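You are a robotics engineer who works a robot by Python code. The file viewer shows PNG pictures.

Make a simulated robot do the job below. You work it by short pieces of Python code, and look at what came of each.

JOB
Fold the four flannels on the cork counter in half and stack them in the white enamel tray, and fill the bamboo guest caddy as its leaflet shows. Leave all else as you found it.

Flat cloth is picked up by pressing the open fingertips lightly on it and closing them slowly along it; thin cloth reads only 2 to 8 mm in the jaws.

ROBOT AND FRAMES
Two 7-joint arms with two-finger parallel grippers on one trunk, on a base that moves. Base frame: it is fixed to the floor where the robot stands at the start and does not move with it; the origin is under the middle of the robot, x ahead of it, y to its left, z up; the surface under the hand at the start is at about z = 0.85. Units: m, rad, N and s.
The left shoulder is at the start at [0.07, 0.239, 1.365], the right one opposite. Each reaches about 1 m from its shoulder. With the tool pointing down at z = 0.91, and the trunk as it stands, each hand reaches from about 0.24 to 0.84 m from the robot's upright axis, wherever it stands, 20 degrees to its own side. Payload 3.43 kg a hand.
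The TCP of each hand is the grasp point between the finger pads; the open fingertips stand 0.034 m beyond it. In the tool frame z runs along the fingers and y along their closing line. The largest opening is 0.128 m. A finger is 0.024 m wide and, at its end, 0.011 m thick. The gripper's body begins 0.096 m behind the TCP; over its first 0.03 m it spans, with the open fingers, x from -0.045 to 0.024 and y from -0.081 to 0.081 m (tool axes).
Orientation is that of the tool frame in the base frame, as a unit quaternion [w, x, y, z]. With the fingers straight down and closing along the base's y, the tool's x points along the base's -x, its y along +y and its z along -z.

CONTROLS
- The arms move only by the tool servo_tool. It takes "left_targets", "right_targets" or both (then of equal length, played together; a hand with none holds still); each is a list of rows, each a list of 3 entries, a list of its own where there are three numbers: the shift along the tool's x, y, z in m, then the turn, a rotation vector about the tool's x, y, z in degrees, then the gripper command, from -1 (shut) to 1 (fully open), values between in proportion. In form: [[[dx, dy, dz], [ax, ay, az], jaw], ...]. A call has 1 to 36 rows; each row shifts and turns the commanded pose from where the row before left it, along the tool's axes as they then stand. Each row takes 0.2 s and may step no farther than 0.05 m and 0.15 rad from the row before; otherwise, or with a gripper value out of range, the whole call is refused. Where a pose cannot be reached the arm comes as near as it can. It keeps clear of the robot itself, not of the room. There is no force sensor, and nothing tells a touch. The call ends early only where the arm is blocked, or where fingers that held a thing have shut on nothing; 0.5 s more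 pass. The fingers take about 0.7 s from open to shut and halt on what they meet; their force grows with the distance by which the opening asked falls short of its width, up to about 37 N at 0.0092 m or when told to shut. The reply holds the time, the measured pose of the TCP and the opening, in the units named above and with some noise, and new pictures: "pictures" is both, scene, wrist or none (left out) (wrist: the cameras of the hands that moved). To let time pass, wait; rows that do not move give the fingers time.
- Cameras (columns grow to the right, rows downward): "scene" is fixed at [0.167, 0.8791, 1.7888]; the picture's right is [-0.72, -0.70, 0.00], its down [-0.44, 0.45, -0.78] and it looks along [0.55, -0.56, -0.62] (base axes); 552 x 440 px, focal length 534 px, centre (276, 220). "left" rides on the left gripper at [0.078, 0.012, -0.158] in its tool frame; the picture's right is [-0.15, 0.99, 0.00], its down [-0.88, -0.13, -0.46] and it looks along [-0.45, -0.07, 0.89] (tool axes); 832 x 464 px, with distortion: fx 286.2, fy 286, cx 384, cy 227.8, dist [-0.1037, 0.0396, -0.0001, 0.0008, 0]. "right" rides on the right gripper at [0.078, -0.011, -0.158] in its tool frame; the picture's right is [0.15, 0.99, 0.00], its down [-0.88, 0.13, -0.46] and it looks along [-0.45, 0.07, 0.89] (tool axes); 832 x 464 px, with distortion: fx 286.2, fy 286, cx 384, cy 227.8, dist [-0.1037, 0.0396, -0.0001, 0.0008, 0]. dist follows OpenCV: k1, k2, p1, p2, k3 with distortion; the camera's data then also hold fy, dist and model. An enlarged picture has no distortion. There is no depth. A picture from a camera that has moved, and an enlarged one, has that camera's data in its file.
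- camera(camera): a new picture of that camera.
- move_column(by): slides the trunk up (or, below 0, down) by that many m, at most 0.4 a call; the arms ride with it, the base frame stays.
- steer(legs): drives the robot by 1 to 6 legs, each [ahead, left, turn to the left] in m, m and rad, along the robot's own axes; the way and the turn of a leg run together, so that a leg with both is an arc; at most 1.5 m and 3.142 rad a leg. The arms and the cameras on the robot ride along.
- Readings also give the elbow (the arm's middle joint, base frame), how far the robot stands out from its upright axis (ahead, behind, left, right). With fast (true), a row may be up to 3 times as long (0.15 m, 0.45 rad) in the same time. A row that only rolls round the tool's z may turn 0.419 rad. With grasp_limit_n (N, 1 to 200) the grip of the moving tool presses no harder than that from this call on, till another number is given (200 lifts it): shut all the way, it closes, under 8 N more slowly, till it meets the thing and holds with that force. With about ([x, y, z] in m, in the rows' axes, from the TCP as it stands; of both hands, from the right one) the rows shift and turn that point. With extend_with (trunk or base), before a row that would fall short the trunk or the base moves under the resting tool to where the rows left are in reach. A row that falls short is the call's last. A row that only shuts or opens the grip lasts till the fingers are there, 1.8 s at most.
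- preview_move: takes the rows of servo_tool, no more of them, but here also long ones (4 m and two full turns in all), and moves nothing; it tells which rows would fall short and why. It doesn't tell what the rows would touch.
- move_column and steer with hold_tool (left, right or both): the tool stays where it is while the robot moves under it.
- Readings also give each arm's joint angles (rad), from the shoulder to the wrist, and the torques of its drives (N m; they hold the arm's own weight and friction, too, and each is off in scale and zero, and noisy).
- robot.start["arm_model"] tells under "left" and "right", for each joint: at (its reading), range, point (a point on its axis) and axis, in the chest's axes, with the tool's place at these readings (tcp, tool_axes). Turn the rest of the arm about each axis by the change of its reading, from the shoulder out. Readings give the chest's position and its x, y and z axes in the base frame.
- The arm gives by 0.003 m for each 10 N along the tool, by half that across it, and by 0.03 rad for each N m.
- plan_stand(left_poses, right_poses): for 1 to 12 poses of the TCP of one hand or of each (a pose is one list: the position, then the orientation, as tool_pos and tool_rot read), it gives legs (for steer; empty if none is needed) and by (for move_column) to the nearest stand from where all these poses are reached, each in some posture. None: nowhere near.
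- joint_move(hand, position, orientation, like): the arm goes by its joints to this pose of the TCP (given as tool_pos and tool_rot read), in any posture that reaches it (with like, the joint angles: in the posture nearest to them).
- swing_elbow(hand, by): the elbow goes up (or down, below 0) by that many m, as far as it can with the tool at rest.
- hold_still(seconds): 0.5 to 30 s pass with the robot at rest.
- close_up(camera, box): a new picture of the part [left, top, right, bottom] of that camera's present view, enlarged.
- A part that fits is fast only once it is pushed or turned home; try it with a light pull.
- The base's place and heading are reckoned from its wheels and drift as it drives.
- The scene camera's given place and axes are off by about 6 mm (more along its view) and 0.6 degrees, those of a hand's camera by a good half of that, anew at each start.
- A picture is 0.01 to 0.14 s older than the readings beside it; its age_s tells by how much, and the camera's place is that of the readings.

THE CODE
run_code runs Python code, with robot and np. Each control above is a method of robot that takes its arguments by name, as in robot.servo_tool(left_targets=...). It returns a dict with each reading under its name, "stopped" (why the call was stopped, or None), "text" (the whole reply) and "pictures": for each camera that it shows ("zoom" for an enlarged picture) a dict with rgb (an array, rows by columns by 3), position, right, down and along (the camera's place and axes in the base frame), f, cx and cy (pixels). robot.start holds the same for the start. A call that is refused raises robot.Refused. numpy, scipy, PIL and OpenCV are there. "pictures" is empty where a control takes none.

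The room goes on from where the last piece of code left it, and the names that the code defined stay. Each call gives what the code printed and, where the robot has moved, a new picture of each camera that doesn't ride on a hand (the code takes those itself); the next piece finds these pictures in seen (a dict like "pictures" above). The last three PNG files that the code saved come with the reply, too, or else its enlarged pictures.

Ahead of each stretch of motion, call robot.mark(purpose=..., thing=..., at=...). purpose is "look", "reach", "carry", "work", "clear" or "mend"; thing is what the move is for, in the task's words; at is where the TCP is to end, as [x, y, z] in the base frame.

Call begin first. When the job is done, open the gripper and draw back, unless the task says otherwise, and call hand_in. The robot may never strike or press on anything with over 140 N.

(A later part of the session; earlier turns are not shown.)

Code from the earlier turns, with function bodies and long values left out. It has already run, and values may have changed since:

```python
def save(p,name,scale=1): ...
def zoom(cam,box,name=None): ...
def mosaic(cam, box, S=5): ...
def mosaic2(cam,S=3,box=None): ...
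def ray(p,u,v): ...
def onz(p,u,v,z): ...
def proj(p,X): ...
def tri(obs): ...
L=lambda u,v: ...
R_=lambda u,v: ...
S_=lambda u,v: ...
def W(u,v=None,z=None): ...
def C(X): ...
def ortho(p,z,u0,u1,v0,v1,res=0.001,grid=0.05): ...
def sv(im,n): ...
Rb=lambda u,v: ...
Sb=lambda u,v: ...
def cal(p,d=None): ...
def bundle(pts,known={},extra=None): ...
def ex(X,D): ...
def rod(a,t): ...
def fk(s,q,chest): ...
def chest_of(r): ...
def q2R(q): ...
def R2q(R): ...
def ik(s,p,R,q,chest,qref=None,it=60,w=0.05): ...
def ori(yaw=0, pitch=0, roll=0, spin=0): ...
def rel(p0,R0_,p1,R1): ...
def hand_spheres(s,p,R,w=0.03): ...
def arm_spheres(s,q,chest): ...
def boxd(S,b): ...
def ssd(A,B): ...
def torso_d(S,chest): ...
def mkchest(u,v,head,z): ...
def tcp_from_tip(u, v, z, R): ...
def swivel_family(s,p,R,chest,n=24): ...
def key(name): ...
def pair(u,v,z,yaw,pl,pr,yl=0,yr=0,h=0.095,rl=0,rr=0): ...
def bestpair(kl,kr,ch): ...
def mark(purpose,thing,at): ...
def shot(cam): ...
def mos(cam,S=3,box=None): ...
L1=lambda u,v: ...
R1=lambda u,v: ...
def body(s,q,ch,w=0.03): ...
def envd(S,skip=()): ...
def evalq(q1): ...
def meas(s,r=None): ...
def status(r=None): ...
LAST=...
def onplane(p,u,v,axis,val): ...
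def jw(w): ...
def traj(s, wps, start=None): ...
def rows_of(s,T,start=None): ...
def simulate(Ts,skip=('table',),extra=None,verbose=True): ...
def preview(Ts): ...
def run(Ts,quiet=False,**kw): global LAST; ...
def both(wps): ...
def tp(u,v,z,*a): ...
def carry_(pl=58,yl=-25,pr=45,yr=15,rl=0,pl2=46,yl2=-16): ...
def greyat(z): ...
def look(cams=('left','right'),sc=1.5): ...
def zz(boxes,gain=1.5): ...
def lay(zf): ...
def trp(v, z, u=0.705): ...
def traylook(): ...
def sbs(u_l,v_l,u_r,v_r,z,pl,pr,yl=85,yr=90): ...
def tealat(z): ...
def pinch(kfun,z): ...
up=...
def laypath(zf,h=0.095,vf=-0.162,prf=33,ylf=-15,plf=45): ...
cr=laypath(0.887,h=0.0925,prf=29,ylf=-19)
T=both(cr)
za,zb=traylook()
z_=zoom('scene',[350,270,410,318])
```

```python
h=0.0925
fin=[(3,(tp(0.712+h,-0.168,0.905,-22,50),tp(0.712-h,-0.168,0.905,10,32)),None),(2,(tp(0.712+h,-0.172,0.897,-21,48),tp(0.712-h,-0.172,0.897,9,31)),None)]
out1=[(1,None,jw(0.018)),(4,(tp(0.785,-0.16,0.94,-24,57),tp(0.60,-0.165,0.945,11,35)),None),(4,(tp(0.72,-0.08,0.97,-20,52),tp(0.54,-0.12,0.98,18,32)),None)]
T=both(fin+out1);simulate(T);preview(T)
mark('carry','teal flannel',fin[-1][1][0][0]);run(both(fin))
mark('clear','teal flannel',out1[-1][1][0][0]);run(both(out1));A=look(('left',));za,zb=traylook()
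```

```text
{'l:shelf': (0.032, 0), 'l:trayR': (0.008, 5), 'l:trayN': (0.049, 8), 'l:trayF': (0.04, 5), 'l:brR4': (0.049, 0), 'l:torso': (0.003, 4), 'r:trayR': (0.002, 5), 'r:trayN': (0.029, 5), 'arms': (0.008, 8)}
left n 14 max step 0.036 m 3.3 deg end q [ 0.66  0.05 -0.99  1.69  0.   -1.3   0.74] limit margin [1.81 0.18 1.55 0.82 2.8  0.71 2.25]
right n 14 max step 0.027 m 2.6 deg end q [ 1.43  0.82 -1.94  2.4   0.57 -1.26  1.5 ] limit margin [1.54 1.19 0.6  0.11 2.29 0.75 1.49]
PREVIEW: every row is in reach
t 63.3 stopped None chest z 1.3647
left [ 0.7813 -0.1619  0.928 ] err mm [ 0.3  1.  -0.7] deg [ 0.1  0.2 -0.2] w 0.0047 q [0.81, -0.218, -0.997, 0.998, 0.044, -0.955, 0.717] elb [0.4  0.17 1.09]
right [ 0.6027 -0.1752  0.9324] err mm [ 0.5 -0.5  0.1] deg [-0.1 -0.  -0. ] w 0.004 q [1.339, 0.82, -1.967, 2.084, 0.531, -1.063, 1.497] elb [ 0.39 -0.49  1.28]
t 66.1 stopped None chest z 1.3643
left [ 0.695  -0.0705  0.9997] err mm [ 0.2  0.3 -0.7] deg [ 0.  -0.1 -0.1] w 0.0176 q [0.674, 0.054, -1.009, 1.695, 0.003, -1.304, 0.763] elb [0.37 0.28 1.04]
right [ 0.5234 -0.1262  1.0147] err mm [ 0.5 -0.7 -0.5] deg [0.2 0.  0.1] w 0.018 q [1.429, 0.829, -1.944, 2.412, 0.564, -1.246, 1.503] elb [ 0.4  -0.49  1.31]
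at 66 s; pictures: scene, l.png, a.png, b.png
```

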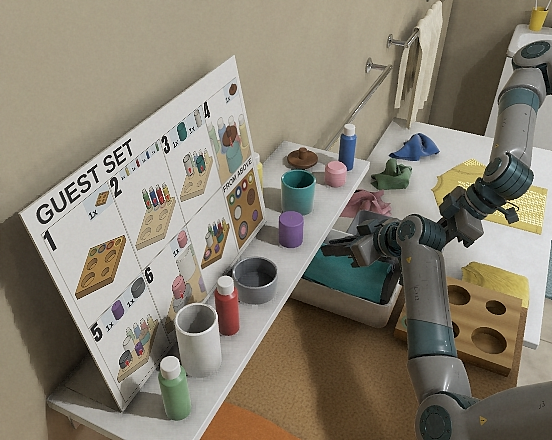

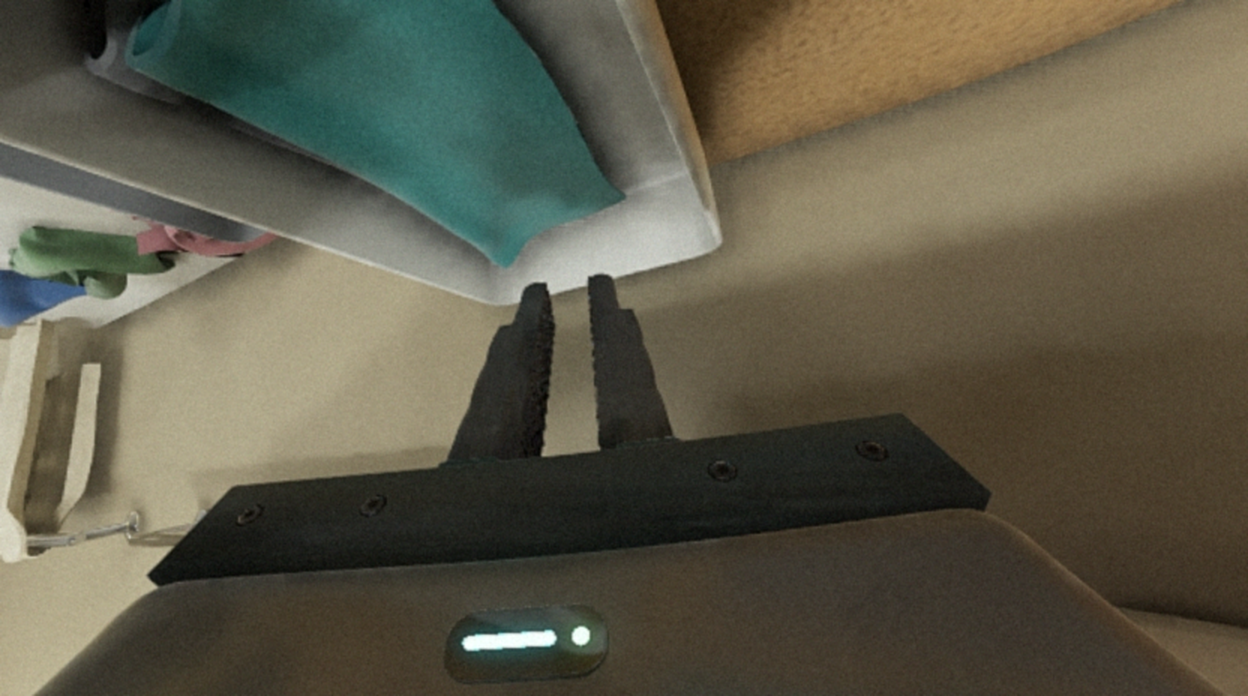

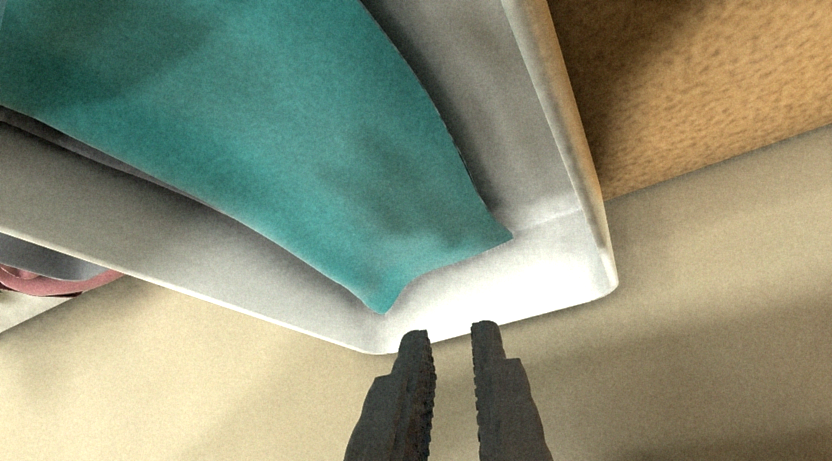

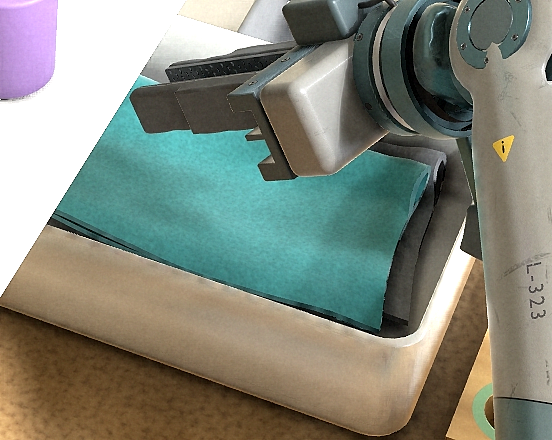

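```python
for uv in[(512,238),(430,100),(362,0)]: print('teal free',C(onz(za,*uv,0.868)))
def purat(z): return (tp(0.416,0.518,z,82,30),tp(0.413,0.328,z,93,35))
def pr_(u,v,z,yaw,pl,pr,yl,yr,h=0.094): return pair(u,v,z,yaw,pl,pr,yl,yr,h)
nxP=[(8,(tp(0.62,0.17,0.965,5,38),tp(0.48,0.0,0.97,48,36)),jw(0.03)),(8,(tp(0.50,0.42,0.935,52,28),tp(0.43,0.22,0.935,78,36)),jw(0.045)),(5,purat(0.882),jw(0.05)),(4,purat(0.8515),None)]
upP=[(3,(tp(0.416,0.517,0.885,80,30),tp(0.413,0.329,0.885,94,35)),-1),(5,pr_(0.425,0.41,0.985,85,28,35,-14,6),None)]
crP=[(7,pr_(0.53,0.28,0.99,52,32,36,-22,10),None),(7,pr_(0.635,0.14,0.98,17,48,39,-26,14),None),(5,pr_(0.695,0.055,0.968,0,60,43,-26,15),None)]
def laypath2(zf,h=0.094,zt=0.958):
    zm=(zt+zf)/2
    return [(3,(tp(0.70+h,-0.02,0.962,-26,60),tp(0.70-h,-0.02,0.962,15,43)),None),(4,(tp(0.703+h,-0.10,zt,-26,59),tp(0.703-h,-0.10,zt,14,41)),None),(3,(tp(0.707+h,-0.14,zm,-23,54),tp(0.707-h,-0.14,zm,12,38)),None),(4,(tp(0.71+h,-0.171,zf,-20,49),tp(0.71-h,-0.171,zf,9,35)),None)]
T=both(nxP);simulate(T);preview(T)
T=both(nxP+upP+crP+laypath2(0.905));simulate(T);preview(T)
```

```text
teal free [ 0.8366 -0.0764  0.868 ]
teal free [ 0.7    -0.0689  0.868 ]
teal free [ 0.6505 -0.0688  0.868 ]
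{'l:trayL': (0.047, 3), 'l:torso': (0.036, 0), 'arms': (0.033, 0), 'left IK': (-0.018, 12)}
left n 25 max step 0.043 m 7.9 deg end q [ 0.17  0.97 -0.67  2.16  0.42 -1.9   2.21] limit margin [1.32 0.47 1.57 0.22 2.38 0.02 0.79]
right n 25 max step 0.031 m 5.0 deg end q [ 1.39 -0.18 -2.21  1.64  0.86 -0.45  0.69] limit margin [1.51 0.22 0.36 0.07 1.97 0.76 1.5 ]
PREVIEW: every row is in reach
{'l:shelf': (0.03, 63), 'l:trayL': (0.04, 54), 'l:trayR': (0.018, 65), 'l:trayF': (0.044, 65), 'l:brR4': (0.049, 65), 'l:torso': (0.023, 65), 'r:trayL': (0.04, 54), 'r:trayR': (0.013, 65), 'r:trayN': (0.029, 65), 'arms': (0.021, 65), 'left IK': (-0.017, 12)}
left n 66 max step 0.043 m 7.9 deg end q [ 0.95 -0.15 -1.29  1.01  0.18 -0.94  0.98] limit margin [1.32 0.25 1.27 0.11 2.11 0.02 0.77]
right n 66 max step 0.031 m 5.2 deg end q [ 1.38  0.81 -2.06  2.12  0.41 -1.06  1.62] limit margin [1.31 0.22 0.36 0.07 1.84 0.56 1.24]
PREVIEW: every row is in reach
at 66 s; pictures: scene
```

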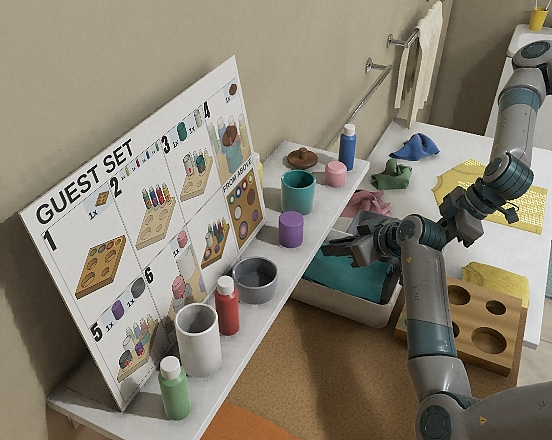

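```python
T=both(nxP);mark('reach','purple flannel',purat(0.8515)[0][0]);run(T);A=look()
```

```text
t 71.7 stopped None chest z 1.3643
left [0.4139 0.5037 0.888 ] err mm [0.2 2.6 1.1] deg [-0.   0.2 -0.1] w 0.0482 q [0.19, 0.979, -0.703, 2.176, 0.433, -1.911, 2.238] elb [0.16 0.63 1.12]
right [0.4141 0.3104 0.8879] err mm [0.1 1.9 1.7] deg [-0.2  0.1 -0.2] w 0.0479 q [1.368, -0.154, -2.173, 1.662, 0.864, -0.49, 0.653] elb [ 0.5  -0.1   1.26]
at 72 s; pictures: scene, l.png, r.png
```

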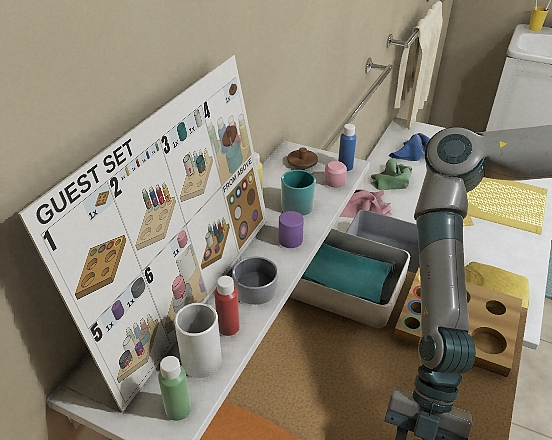

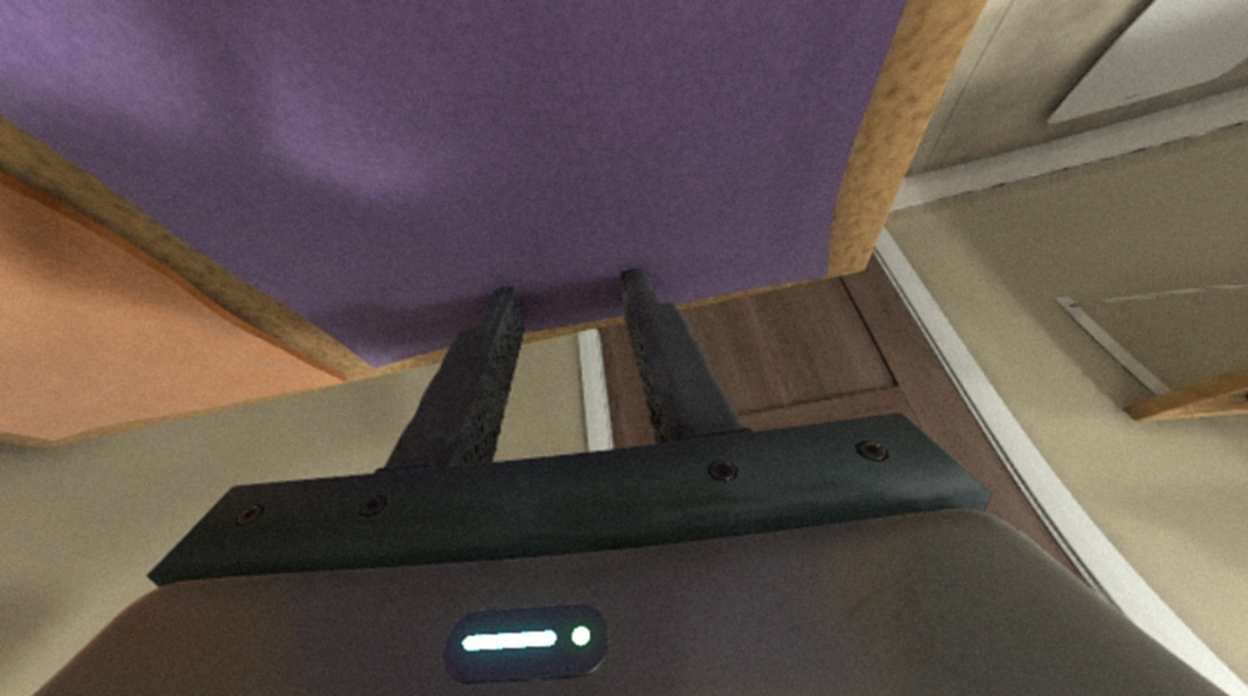

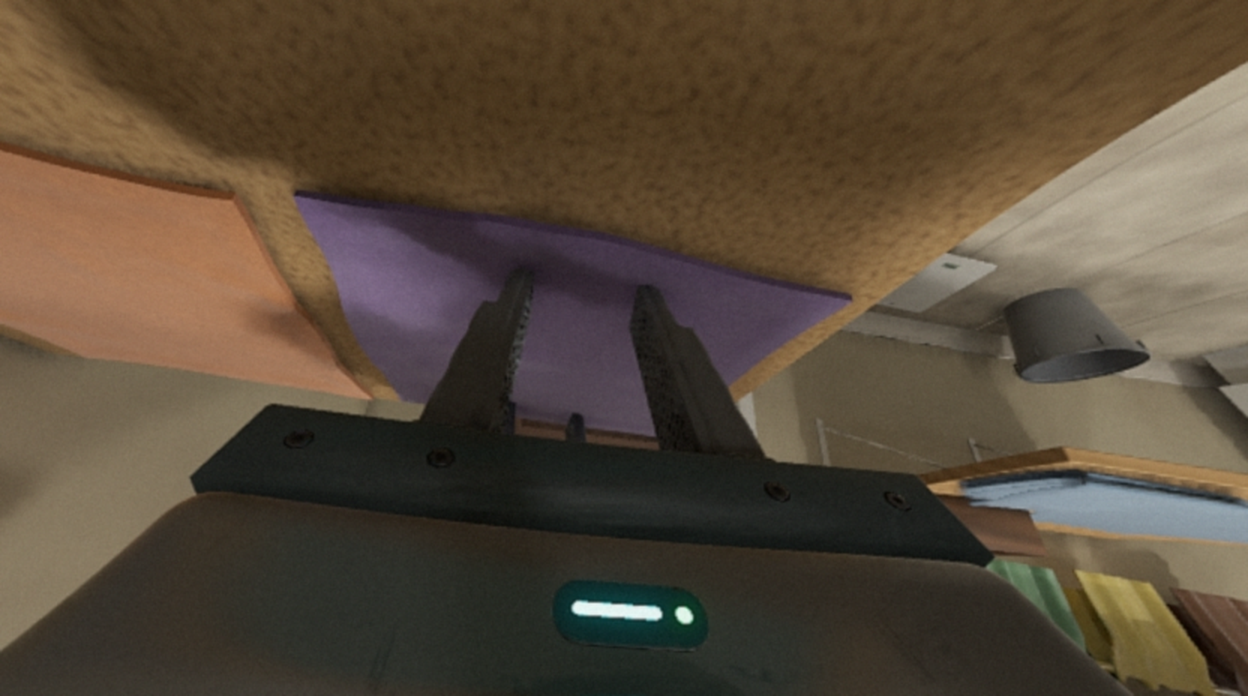

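```python
a=cal(A['left']);b=cal(A['right'])
print([C(onz(a,x/1.5,y/1.5,0.856)) for x,y in[(375,366),(828,277)]],[C(onz(b,x/1.5,y/1.5,0.856)) for x,y in[(296,196),(852,299)]])
zt=zoom('scene',[290,225,420,329]);zt['cam']='scene';sv(np.clip(zt['rgb']*1.6,0,255).astype('uint8'),'b.png');zt=cal(zt)
mark('work','purple flannel',purat(0.851)[0][0]);pinch(purat,0.8515)
if min(LAST['left_width'],LAST['right_width'])>0.003:
    T=both(upP+crP);simulate(T);preview(T)
    mark('carry','purple flannel',crP[-1][1][0][0]);run(T)
A=look()
```

```text
[array([0.5409, 0.5362, 0.856 ]), array([0.2943, 0.5445, 0.856 ])] [array([0.5354, 0.2906, 0.856 ]), array([0.2902, 0.2946, 0.856 ])]
t 79.3 stopped None chest z 1.3642
left [0.4137 0.5039 0.888 ] err mm [0.1 2.7 1.6] deg [ 0.  -0.1  0.1] w 0.0076 q [0.187, 0.979, -0.702, 2.178, 0.429, -1.909, 2.239] elb [0.16 0.63 1.12]
right [0.4142 0.311  0.8878] err mm [0.2 2.5 2.1] deg [0.2 0.2 0.4] w 0.004 q [1.372, -0.154, -2.176, 1.656, 0.873, -0.475, 0.641] elb [ 0.5  -0.1   1.26]
{'l:shelf': (0.036, 22), 'arms': (0.037, 26), 'left IK': (-0.004, 5)}
left n 27 max step 0.036 m 6.9 deg end q [ 0.91  0.47 -1.29  1.67  0.18 -0.83  1.  ] limit margin [1.35 0.87 1.27 0.11 2.1  0.02 0.75]
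right n 27 max step 0.026 m 5.2 deg end q [ 1.33  0.36 -1.89  2.13  0.4  -1.44  1.73] limit margin [1.34 0.24 0.38 0.31 1.83 0.57 1.27]
PREVIEW: every row is in reach
t 85.9 stopped None chest z 1.3654
left [0.7626 0.0687 0.9945] err mm [ 0.   0.8 -0.9] deg [-0.   0.1 -0.1] w 0.0036 q [0.925, 0.475, -1.319, 1.691, 0.164, -0.834, 1.028] elb [0.41 0.45 1.13]
right [0.5789 0.0494 1.0011] err mm [0.3 0.4 0. ] deg [-0.1 -0.1  0.1] w 0.0036 q [1.319, 0.356, -1.883, 2.149, 0.386, -1.459, 1.73] elb [ 0.49 -0.31  1.25]
at 86 s; pictures: scene, b.png, l.png, r.png
```

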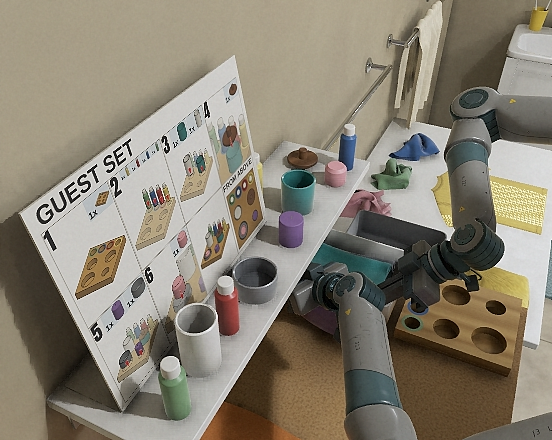

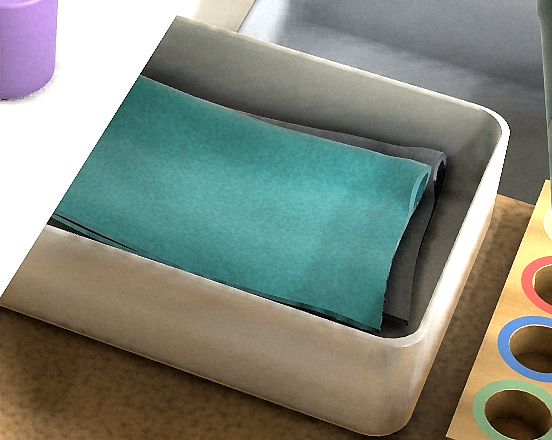

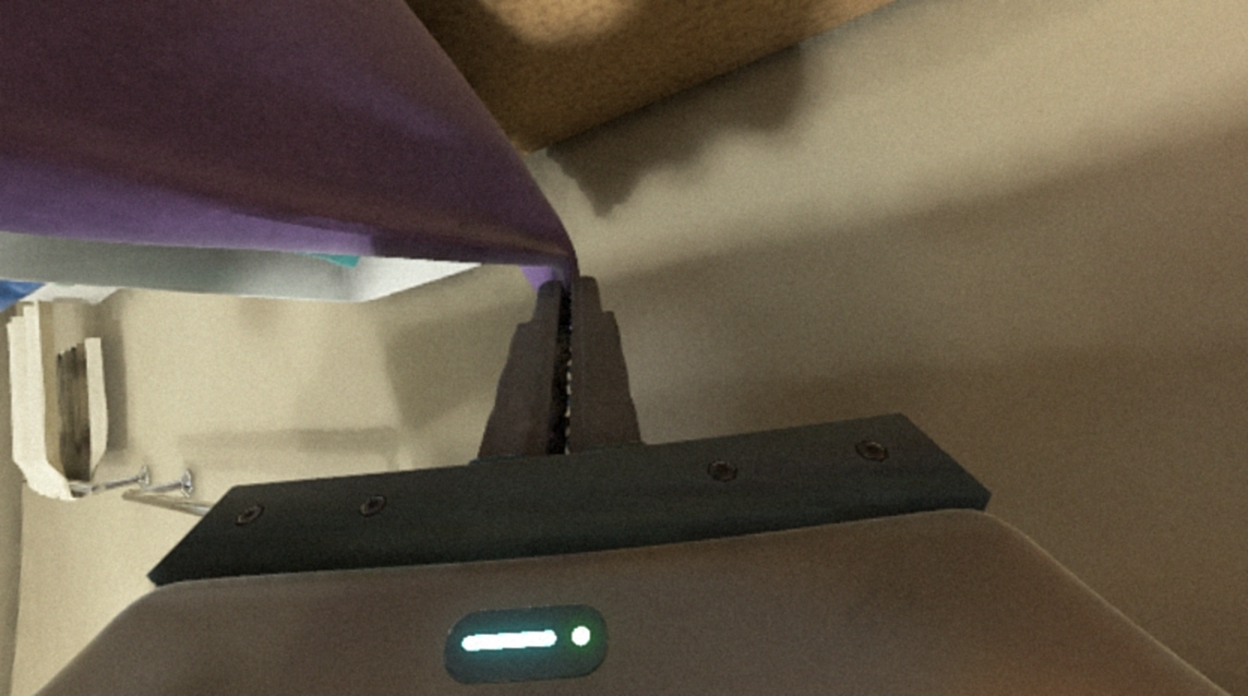

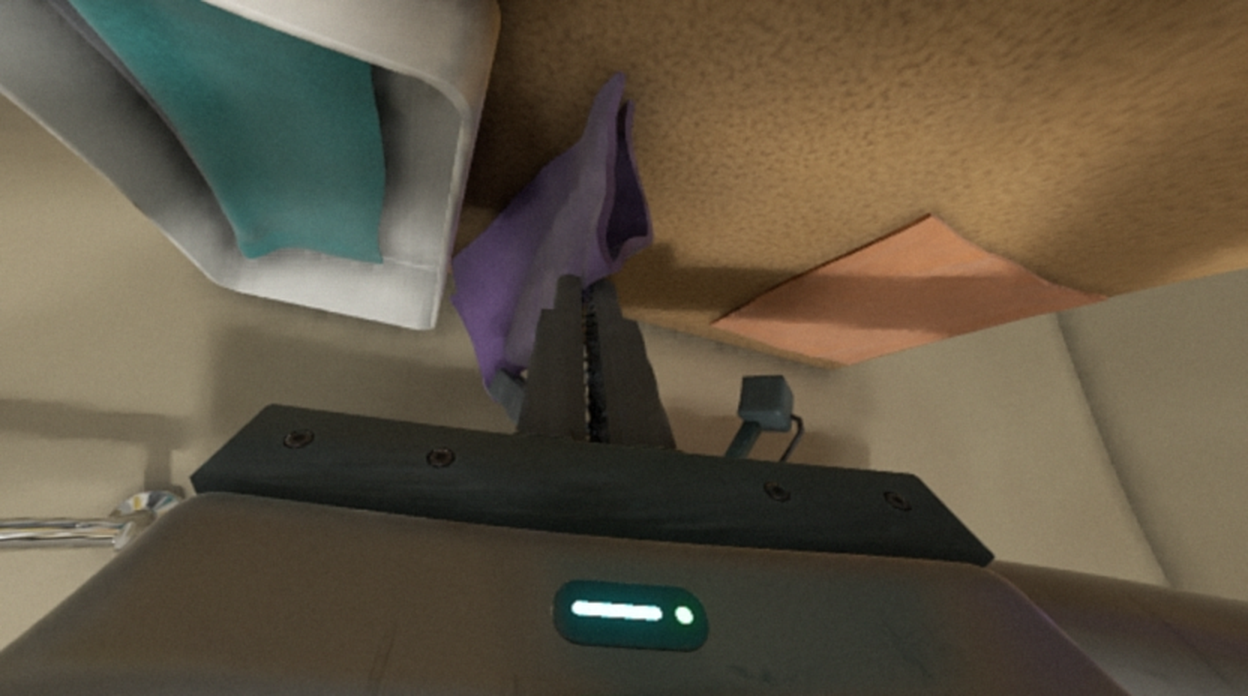

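```python
cr=laypath2(0.905);T=both(cr);simulate(T);preview(T)
mark('carry','purple flannel',cr[-1][1][0][0]);run(T);za,zb=traylook();A=look(('left',))
```

```text
{'l:shelf': (0.03, 12), 'l:trayL': (0.04, 2), 'l:trayR': (0.018, 13), 'l:trayF': (0.044, 13), 'l:brR4': (0.049, 13), 'l:torso': (0.025, 13), 'r:trayL': (0.04, 2), 'r:trayR': (0.013, 13), 'r:trayN': (0.029, 13), 'arms': (0.021, 13)}
left n 14 max step 0.031 m 2.3 deg end q [ 0.97 -0.15 -1.35  1.01  0.21 -0.94  1.03] limit margin [1.99 0.25 1.22 0.85 2.66 1.07 1.95]
right n 14 max step 0.031 m 1.4 deg end q [ 1.34  0.83 -2.01  2.12  0.41 -1.07  1.58] limit margin [1.6  0.79 0.56 0.27 2.45 0.57 1.28]
PREVIEW: every row is in reach
t 90.6 stopped None chest z 1.3649
left [ 0.7798 -0.1623  0.9353] err mm [-0.1 -0.1 -1.1] deg [ 0.2  0.  -0.1] w 0.0036 q [0.965, -0.148, -1.333, 1.025, 0.194, -0.949, 1.018] elb [0.44 0.19 1.13]
right [ 0.5969 -0.1748  0.939 ] err mm [ 0.2 -0.8 -0.7] deg [-0.   0.2 -0.1] w 0.0036 q [1.349, 0.829, -2.012, 2.131, 0.412, -1.079, 1.588] elb [ 0.39 -0.49  1.28]
at 91 s; pictures: scene, a.png, b.png, l.png
```

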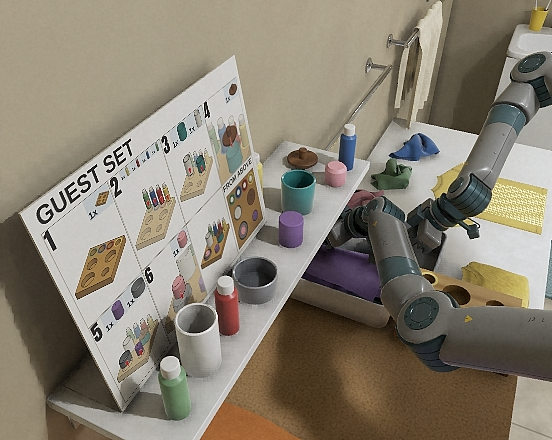

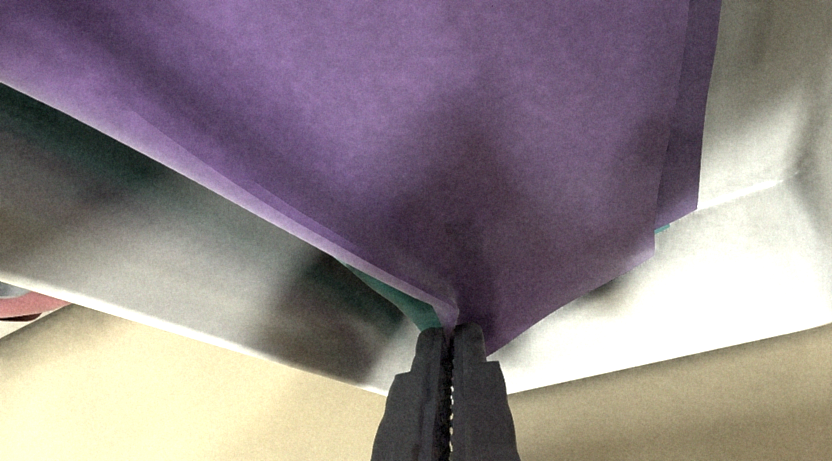

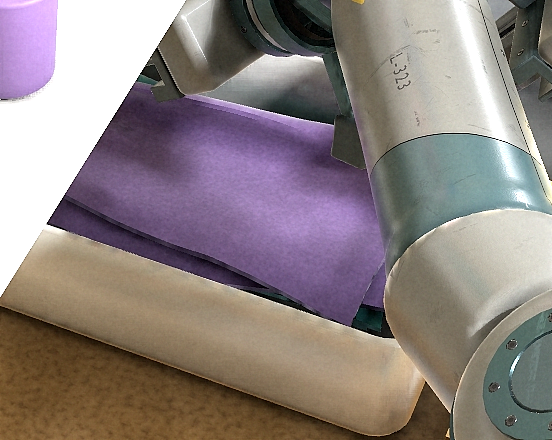

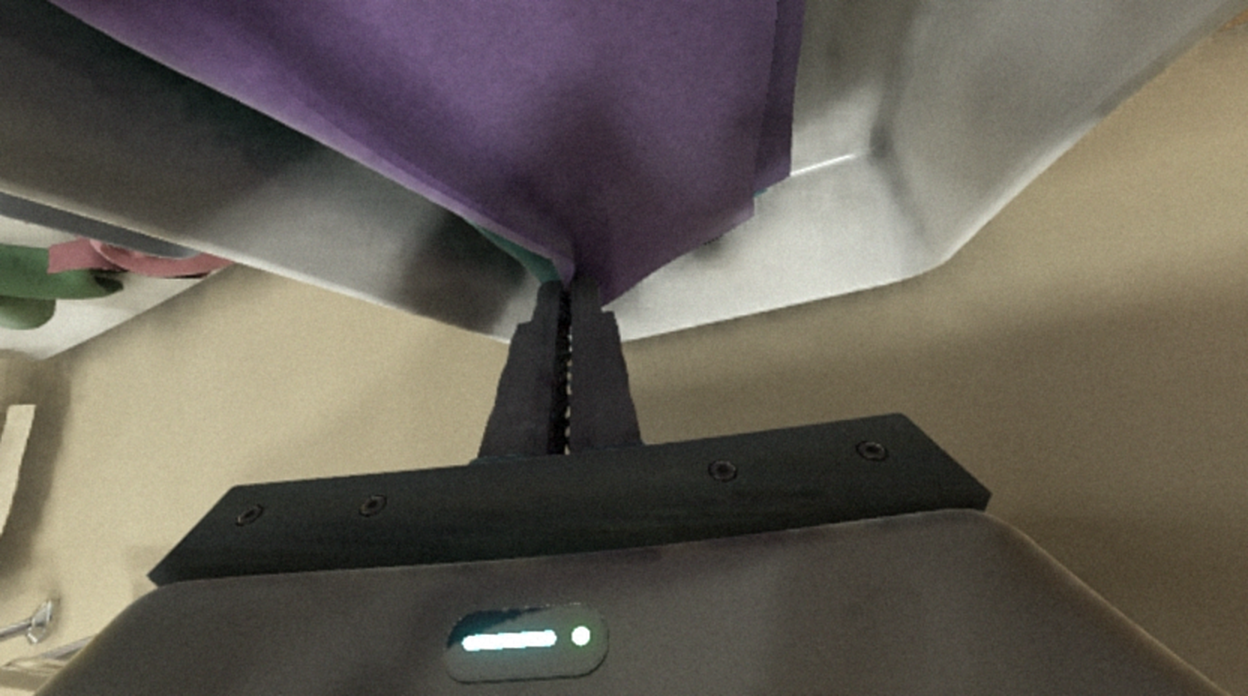

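```python
print('top far',C(onz(za,654,256,0.884)),'bottom far',C(onz(za,697,208,0.878)))
print('top mid',C(onz(za,690,0,0.882)),'bottom mid',C(onz(za,721,0,0.877)))
print('near top',C(onz(zb,352,322,0.884)),'near bottom',C(onz(zb,384,309,0.879)),C(onz(zb,62,197,0.882)),C(onz(zb,55,224,0.877)))
z_=zoom('scene',[335,270,405,326]);sv(np.clip(z_['rgb']*2.0,0,255).astype('uint8'),'b.png')
```

```text
top far [ 0.8263 -0.0837  0.884 ] bottom far [ 0.8094 -0.0661  0.878 ]
top mid [ 0.7178 -0.0709  0.882 ] bottom mid [ 0.7262 -0.0634  0.877 ]
near top [ 0.593  -0.0584  0.884 ] near bottom [ 0.5812 -0.0798  0.879 ] [ 0.7722 -0.0803  0.882 ] [ 0.7689 -0.0633  0.877 ]
at 91 s; pictures: b.png
```

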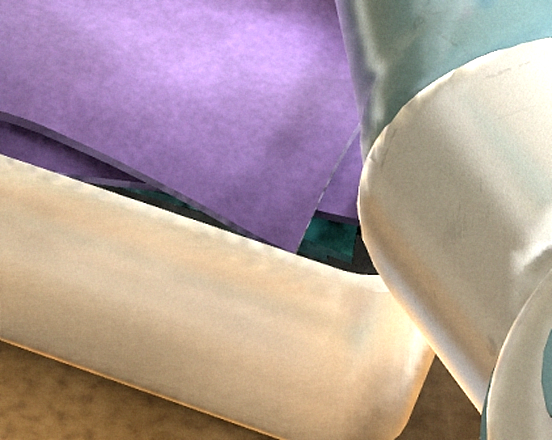

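```python
out1=[(1,None,jw(0.018)),(4,(tp(0.785,-0.16,0.947,-24,58),tp(0.60,-0.165,0.952,11,37)),None),(4,(tp(0.72,-0.08,0.975,-20,53),tp(0.54,-0.12,0.985,18,33)),None)]
T=both(out1);simulate(T)
mark('clear','purple flannel',out1[-1][1][0][0]);run(T);A=look(('left',));za,zb=traylook()
```

```text
{'l:shelf': (0.03, 0), 'l:trayR': (0.009, 0), 'l:trayF': (0.041, 0), 'l:brR4': (0.049, 0), 'l:torso': (0.025, 0), 'r:trayR': (0.004, 0), 'r:trayN': (0.028, 0), 'arms': (0.014, 3)}
left n 9 max step 0.035 m 3.4 deg end q [ 0.91  0.16 -1.32  1.7   0.12 -1.27  1.1 ] limit margin [2.   0.25 1.22 0.81 2.66 0.73 1.91]
right n 9 max step 0.027 m 2.7 deg end q [ 1.48  0.81 -2.    2.42  0.54 -1.24  1.55] limit margin [1.49 1.21 0.55 0.1  2.32 0.77 1.41]
t 93.3 stopped None chest z 1.3649
left [ 0.6948 -0.0702  1.0043] err mm [ 0.3  0.5 -0.7] deg [ 0.2  0.1 -0.3] w 0.0184 q [0.918, 0.161, -1.337, 1.705, 0.126, -1.281, 1.105] elb [0.43 0.32 1.11]
right [ 0.5225 -0.127   1.0198] err mm [ 0.1 -1.3 -0.3] deg [ 0.  -0.2 -0.1] w 0.0176 q [1.464, 0.824, -1.99, 2.429, 0.529, -1.246, 1.548] elb [ 0.4  -0.49  1.32]
at 93 s; pictures: scene, l.png, a.png, b.png
```

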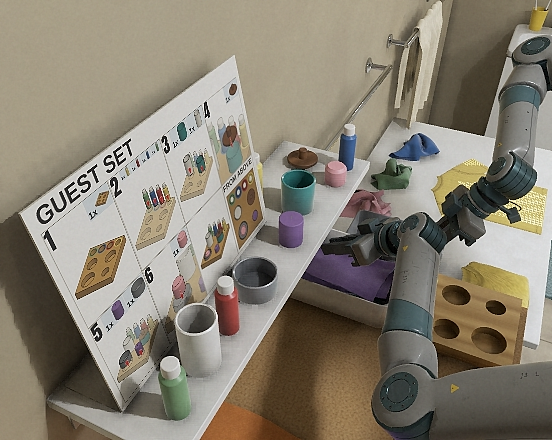

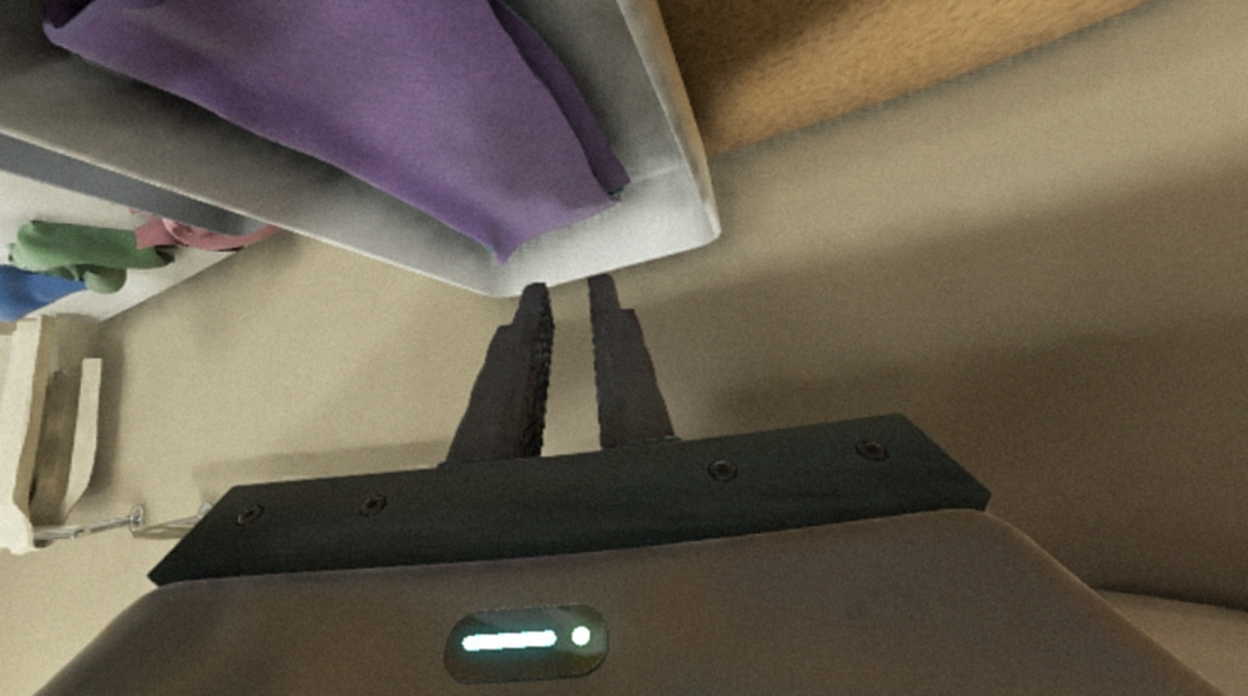

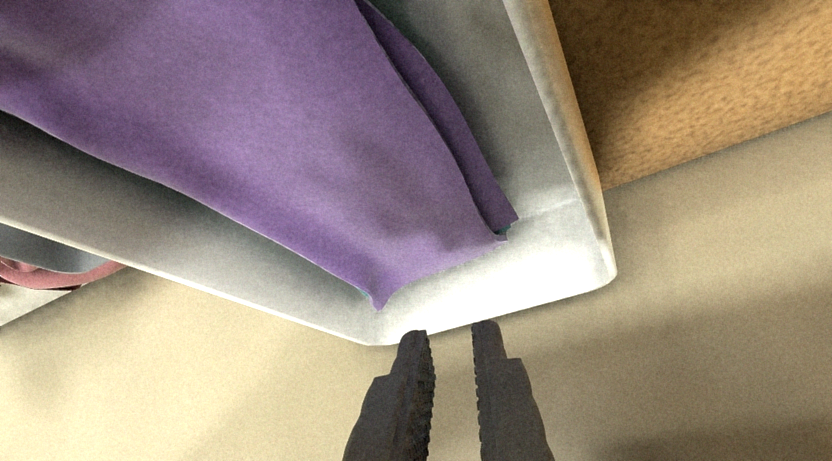

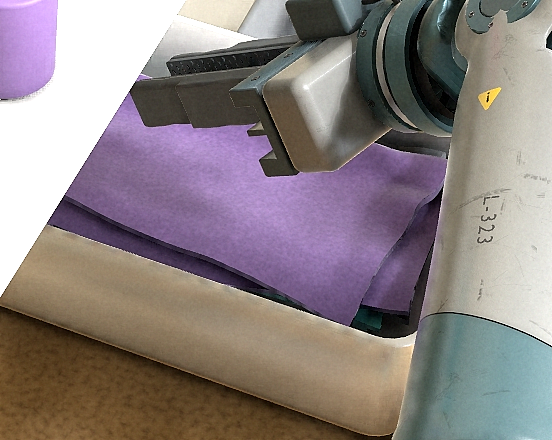

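```python
A=look(('right',))
z1=zoom('scene',[345,262,405,310]);z1['cam']='scene';sv(np.clip(z1['rgb']*2.0,0,255).astype('uint8'),'b.png')
z2=zoom('left',[340,70,480,148]);z2['cam']='left';sv(np.clip(z2['rgb']*1.6,0,255).astype('uint8'),'a.png')
```

```text
at 93 s; pictures: r.png, b.png, a.png
```

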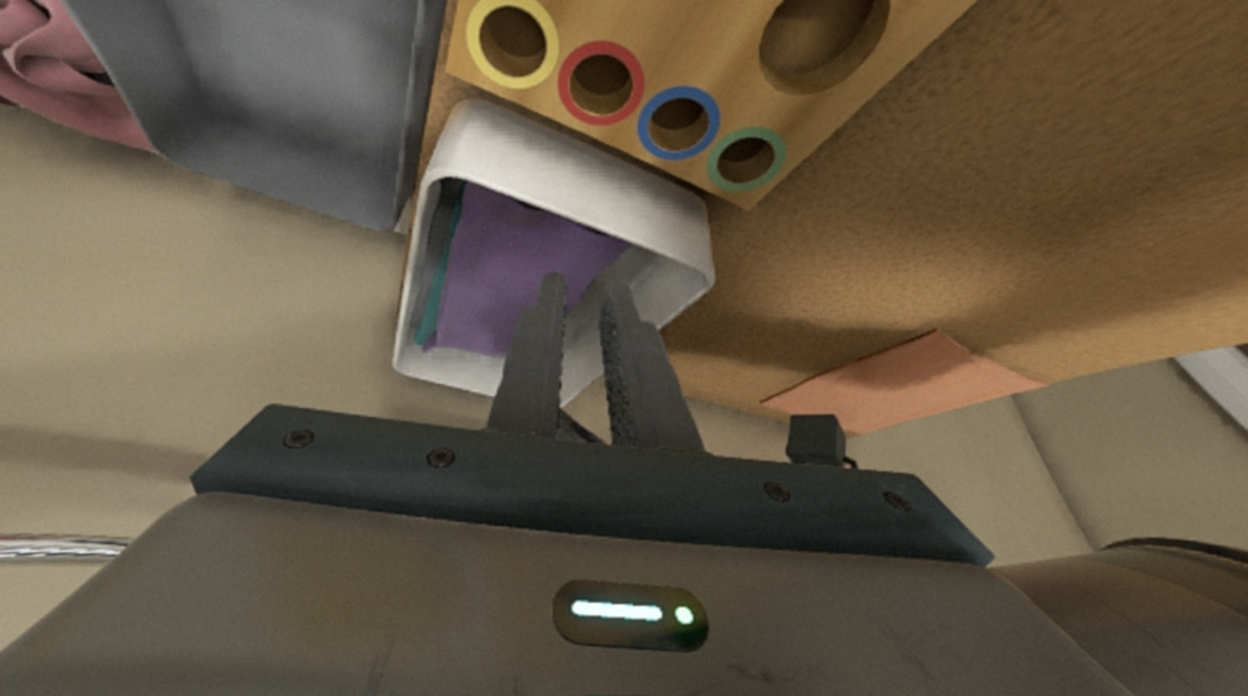

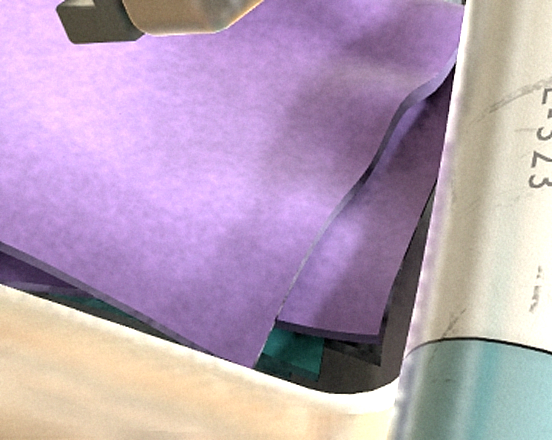

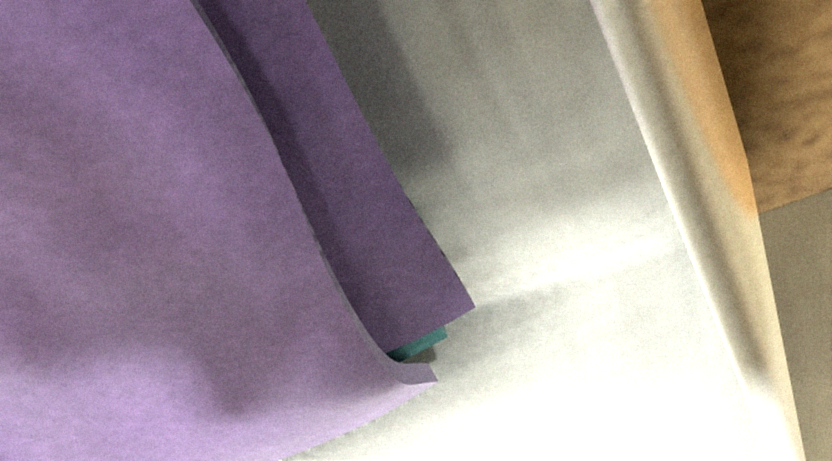

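```python
c1,c2=cal(z1),cal(z2)
for z in(0.874,0.88,0.886): print(z,'top far',C(onz(c2,437,381,z)),'bot far',C(onz(c2,475,306,z)),'teal',C(onz(c2,445,338,z-0.008)))
for z in(0.874,0.88,0.886): print(z,'top near',C(onz(c1,250,371,z)),'bot near',C(onz(c1,378,333,z)),'teal near',C(onz(c1,320,372,z-0.01)))
sv(np.clip(np.hstack([ortho(p,0.88,0.54,0.88,-0.23,0.0,res=0.0005,grid=0.02) for p in (cal(A['right']),zb,cal(shot('left')))])*1.3,0,255).astype('uint8'),'a.png')
```

```text
0.874 top far [ 0.8395 -0.0804  0.874 ] bot far [ 0.8165 -0.0646  0.874 ] teal [ 0.838  -0.0769  0.866 ]
0.88 top far [ 0.8285 -0.0775  0.88  ] bot far [ 0.8063 -0.0622  0.88  ] teal [ 0.8276 -0.0742  0.872 ]
0.886 top far [ 0.8174 -0.0745  0.886 ] bot far [ 0.7961 -0.0598  0.886 ] teal [ 0.8171 -0.0716  0.878 ]
0.874 top near [ 0.5952 -0.0629  0.874 ] bot near [ 0.5701 -0.0893  0.874 ] teal near [ 0.581  -0.0796  0.864 ]
0.88 top near [ 0.5941 -0.0574  0.88  ] bot near [ 0.5692 -0.0836  0.88  ] teal near [ 0.58  -0.074  0.87 ]
0.886 top near [ 0.593  -0.0518  0.886 ] bot near [ 0.5683 -0.0779  0.886 ] teal near [ 0.579  -0.0684  0.876 ]
at 93 s; pictures: a.png
```

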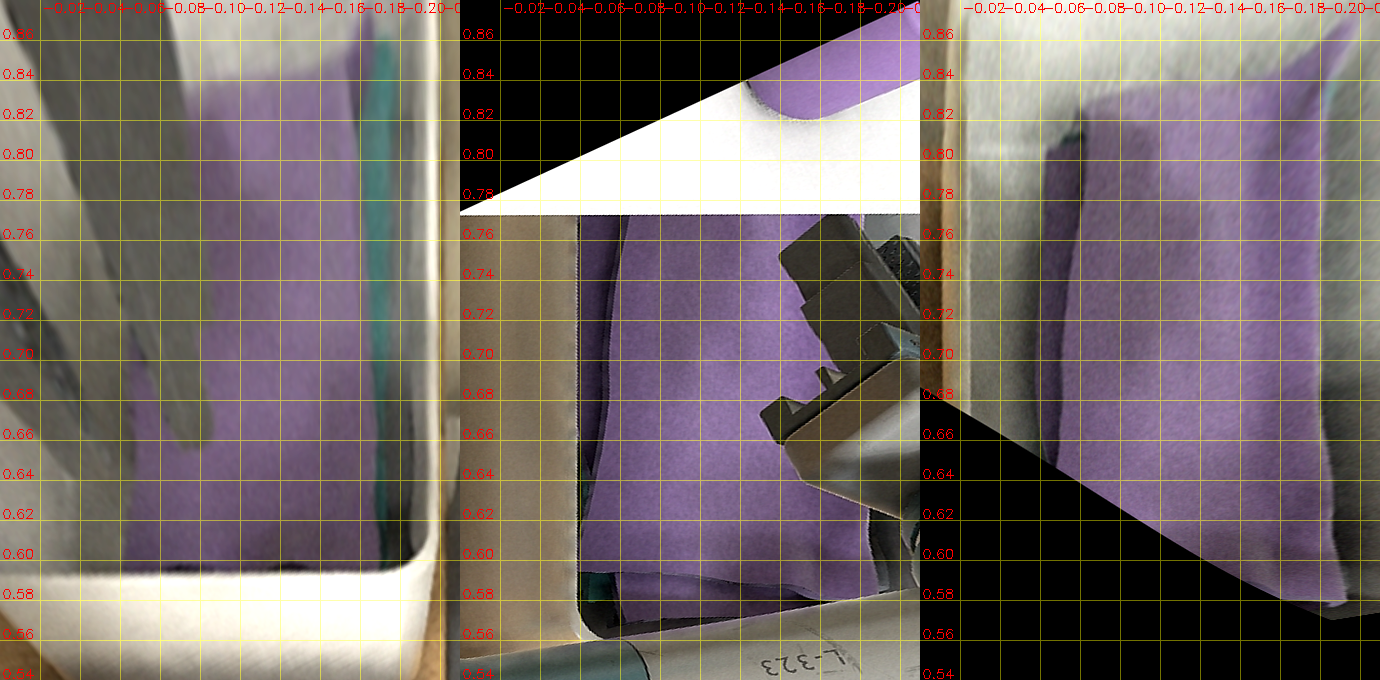

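```python
Tl=traj('left',[(7,tp(0.63,0.15,0.97,5,38),jw(0.03)),(6,tp(0.61,0.36,0.95,45,32),jw(0.045))])
Tr=traj('right',[(6,tp(0.585,-0.135,0.975,10,18),-1),(7,tp(0.612,-0.145,0.935,0,10),None)])
T={'left':Tl,'right':Tr};simulate(T);preview(T)
mark('mend','purple flannel',Tr[-1][0]);run(T)
z1=zoom('scene',[345,252,415,308]);z1['cam']='scene';sv(np.clip(z1['rgb']*2.0,0,255).astype('uint8'),'b.png')
z2=zoom('right',[250,60,550,227]);z2['cam']='right';sv(np.clip(z2['rgb']*1.6,0,255).astype('uint8'),'a.png')
```

```text
{'r:shelf': (0.043, 12), 'r:trayR': (0.045, 12), 'r:trayN': (0.046, 10), 'arms': (0.034, 0)}
left n 13 max step 0.045 m 9.1 deg end q [ 0.68  0.68 -0.9   2.06  0.4  -1.96  1.64] limit margin [1.83 0.58 1.24 0.37 2.46 0.05 1.36]
right n 13 max step 0.012 m 3.8 deg end q [ 1.52  0.65 -1.96  1.9   1.2  -1.15  1.37] limit margin [1.4  1.06 0.58 0.11 1.66 0.77 1.46]
PREVIEW: every row is in reach
Traceback (most recent call last):
  File "code50", line 4, in <module>
    mark('mend','purple flannel',Tr[-1][0]);run(T)
                                            ~~~^^^
  File "code22", line 58, in run
    r=robot.servo_tool(**args,**kw);LAST=r
Refused: row 10 steps farther than a row can; nothing moved
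at 93 s; pictures: scene
```

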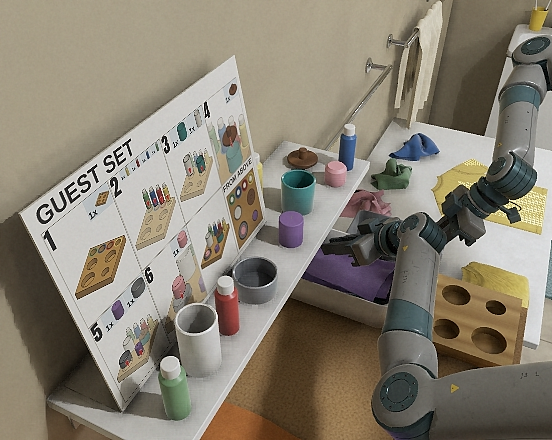

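```python
Tl=traj('left',[(8,tp(0.63,0.15,0.97,5,38),jw(0.03)),(7,tp(0.62,0.36,0.95,42,32),jw(0.045))])
Tr=traj('right',[(7,tp(0.585,-0.135,0.975,10,18),-1),(8,tp(0.612,-0.145,0.935,0,10),None)])
T={'left':Tl,'right':Tr};simulate(T)
mark('mend','purple flannel',Tr[-1][0]);run(T)
z1=zoom('scene',[345,252,415,308]);z1['cam']='scene';sv(np.clip(z1['rgb']*2.0,0,255).astype('uint8'),'b.png')
z2=zoom('right',[250,60,550,227]);z2['cam']='right';sv(np.clip(z2['rgb']*1.6,0,255).astype('uint8'),'a.png')
```

```text
{'r:shelf': (0.043, 14), 'r:trayR': (0.045, 14), 'r:trayN': (0.046, 12), 'arms': (0.034, 0)}
left n 15 max step 0.039 m 7.2 deg end q [ 0.69  0.7  -0.91  2.05  0.41 -1.91  1.6 ] limit margin [1.84 0.57 1.24 0.37 2.45 0.1  1.4 ]
right n 15 max step 0.010 m 3.2 deg end q [ 1.52  0.65 -1.96  1.9   1.2  -1.15  1.37] limit margin [1.4  1.06 0.58 0.11 1.66 0.77 1.46]
t 97.7 stopped None chest z 1.365
left [0.6066 0.3488 0.9844] err mm [-0.   0.9 -0.8] deg [-0.1 -0.1  0. ] w 0.0454 q [0.693, 0.695, -0.922, 2.061, 0.407, -1.918, 1.611] elb [0.32 0.54 1.11]
right [ 0.6068 -0.1451  0.9702] err mm [ 0.7 -0.1 -0.4] deg [-0.1  0.1  0. ] w 0.0 q [1.522, 0.665, -1.96, 1.913, 1.196, -1.15, 1.367] elb [ 0.44 -0.43  1.34]
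at 98 s; pictures: scene, b.png, a.png
```

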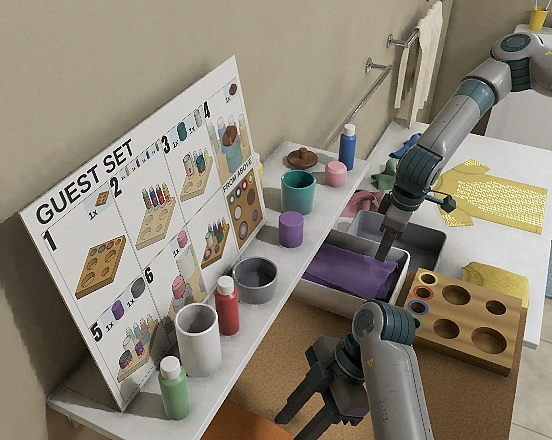

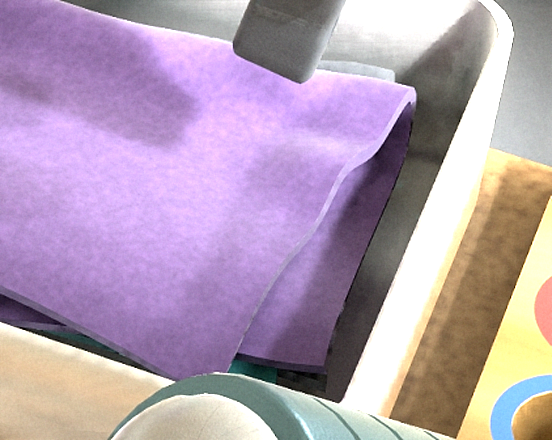

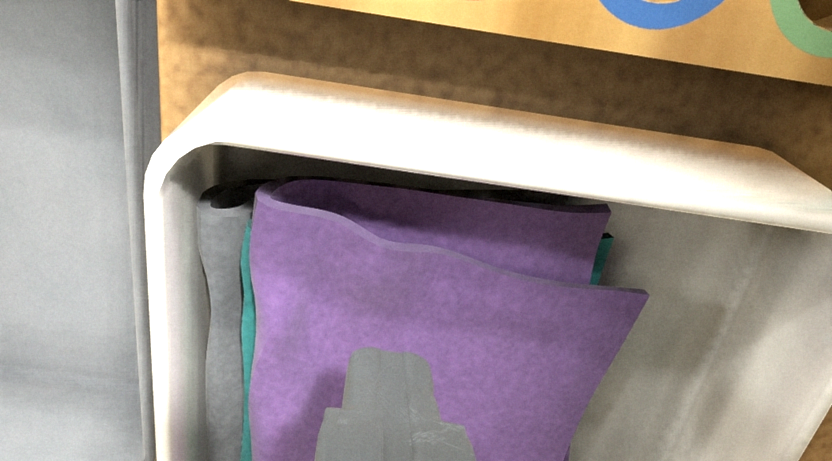

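```python
c1,c2=cal(z1),cal(z2)
for n,a_,b_ in[('botcorner',(326,365),(610,211)),('arch',(343,167),(383,249)),('dip',(378,142),(330,219)),('fold',(413,90),(257,200)),('mid',(278,275),(500,275))]:
    x,e=tri([(c1,*a_),(c2,*b_)]);print(n,C(x),e)
for z in(0.875,0.885): print('topcorner',C(onz(c2,648,295,z)),'teal',C(onz(c2,613,238,z-0.008)),'greyfold',C(onz(c2,198,205,z-0.005)))
# epipolar matching along the top layer's near edge
eR=np.array([(256,200),(275,205),(300,212),(330,219),(355,234),(383,249),(420,253),(460,261),(500,275),(560,285),(648,295)],float)
eS=np.array([(410,88),(398,110),(378,142),(358,154),(343,167),(330,200),(315,228),(278,275),(245,330),(228,370)],float)
def dens(e): 
    t=np.linspace(0,len(e)-1,200);return np.c_[np.interp(t,range(len(e)),e[:,0]),np.interp(t,range(len(e)),e[:,1])]
for b_ in eR[1:-1]:
    best=min(((tri([(c1,*a_),(c2,*b_)])) for a_ in dens(eS)),key=lambda t:t[1][0]);print(b_,C(best[0]),best[1])
```

```text
botcorner [ 0.5682 -0.0798  0.8838] [0.0001, 0.0001]
arch [ 0.585  -0.1473  0.8974] [0.0003, 0.0003]
dip [ 0.5789 -0.1641  0.8958] [0.0003, 0.0003]
fold [ 0.5747 -0.185   0.9014] [0.0002, 0.0002]
mid [ 0.5921 -0.1082  0.8847] [0.0009, 0.0009]
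topcorner [ 0.5963 -0.055   0.875 ] teal [ 0.5816 -0.0704  0.867 ] greyfold [ 0.59   -0.2086  0.87  ]
topcorner [ 0.5924 -0.0592  0.885 ] teal [ 0.5784 -0.0738  0.877 ] greyfold [ 0.5864 -0.2064  0.88  ]
[275. 205.] [ 0.5762 -0.1801  0.8997] [0.0, 0.0]
[300. 212.] [ 0.5755 -0.1724  0.9045] [0.0, 0.0]
[330. 219.] [ 0.5763 -0.1638  0.9043] [0.0, 0.0]
[355. 234.] [ 0.5714 -0.1562  0.9267] [0.0, 0.0]
[383. 249.] [ 0.5845 -0.1474  0.8985] [0.0003, 0.0003]
[420. 253.] [ 0.5699 -0.1398  0.9373] [0.0, 0.0]
[460. 261.] [ 0.5713 -0.1293  0.9351] [0.0, 0.0]
[500. 275.] [ 0.5692 -0.1208  0.9457] [0.0, 0.0]
[560. 285.] [ 0.5908 -0.0903  0.8915] [0.0, 0.0]
at 98 s; pictures: none, as the robot has not moved
```

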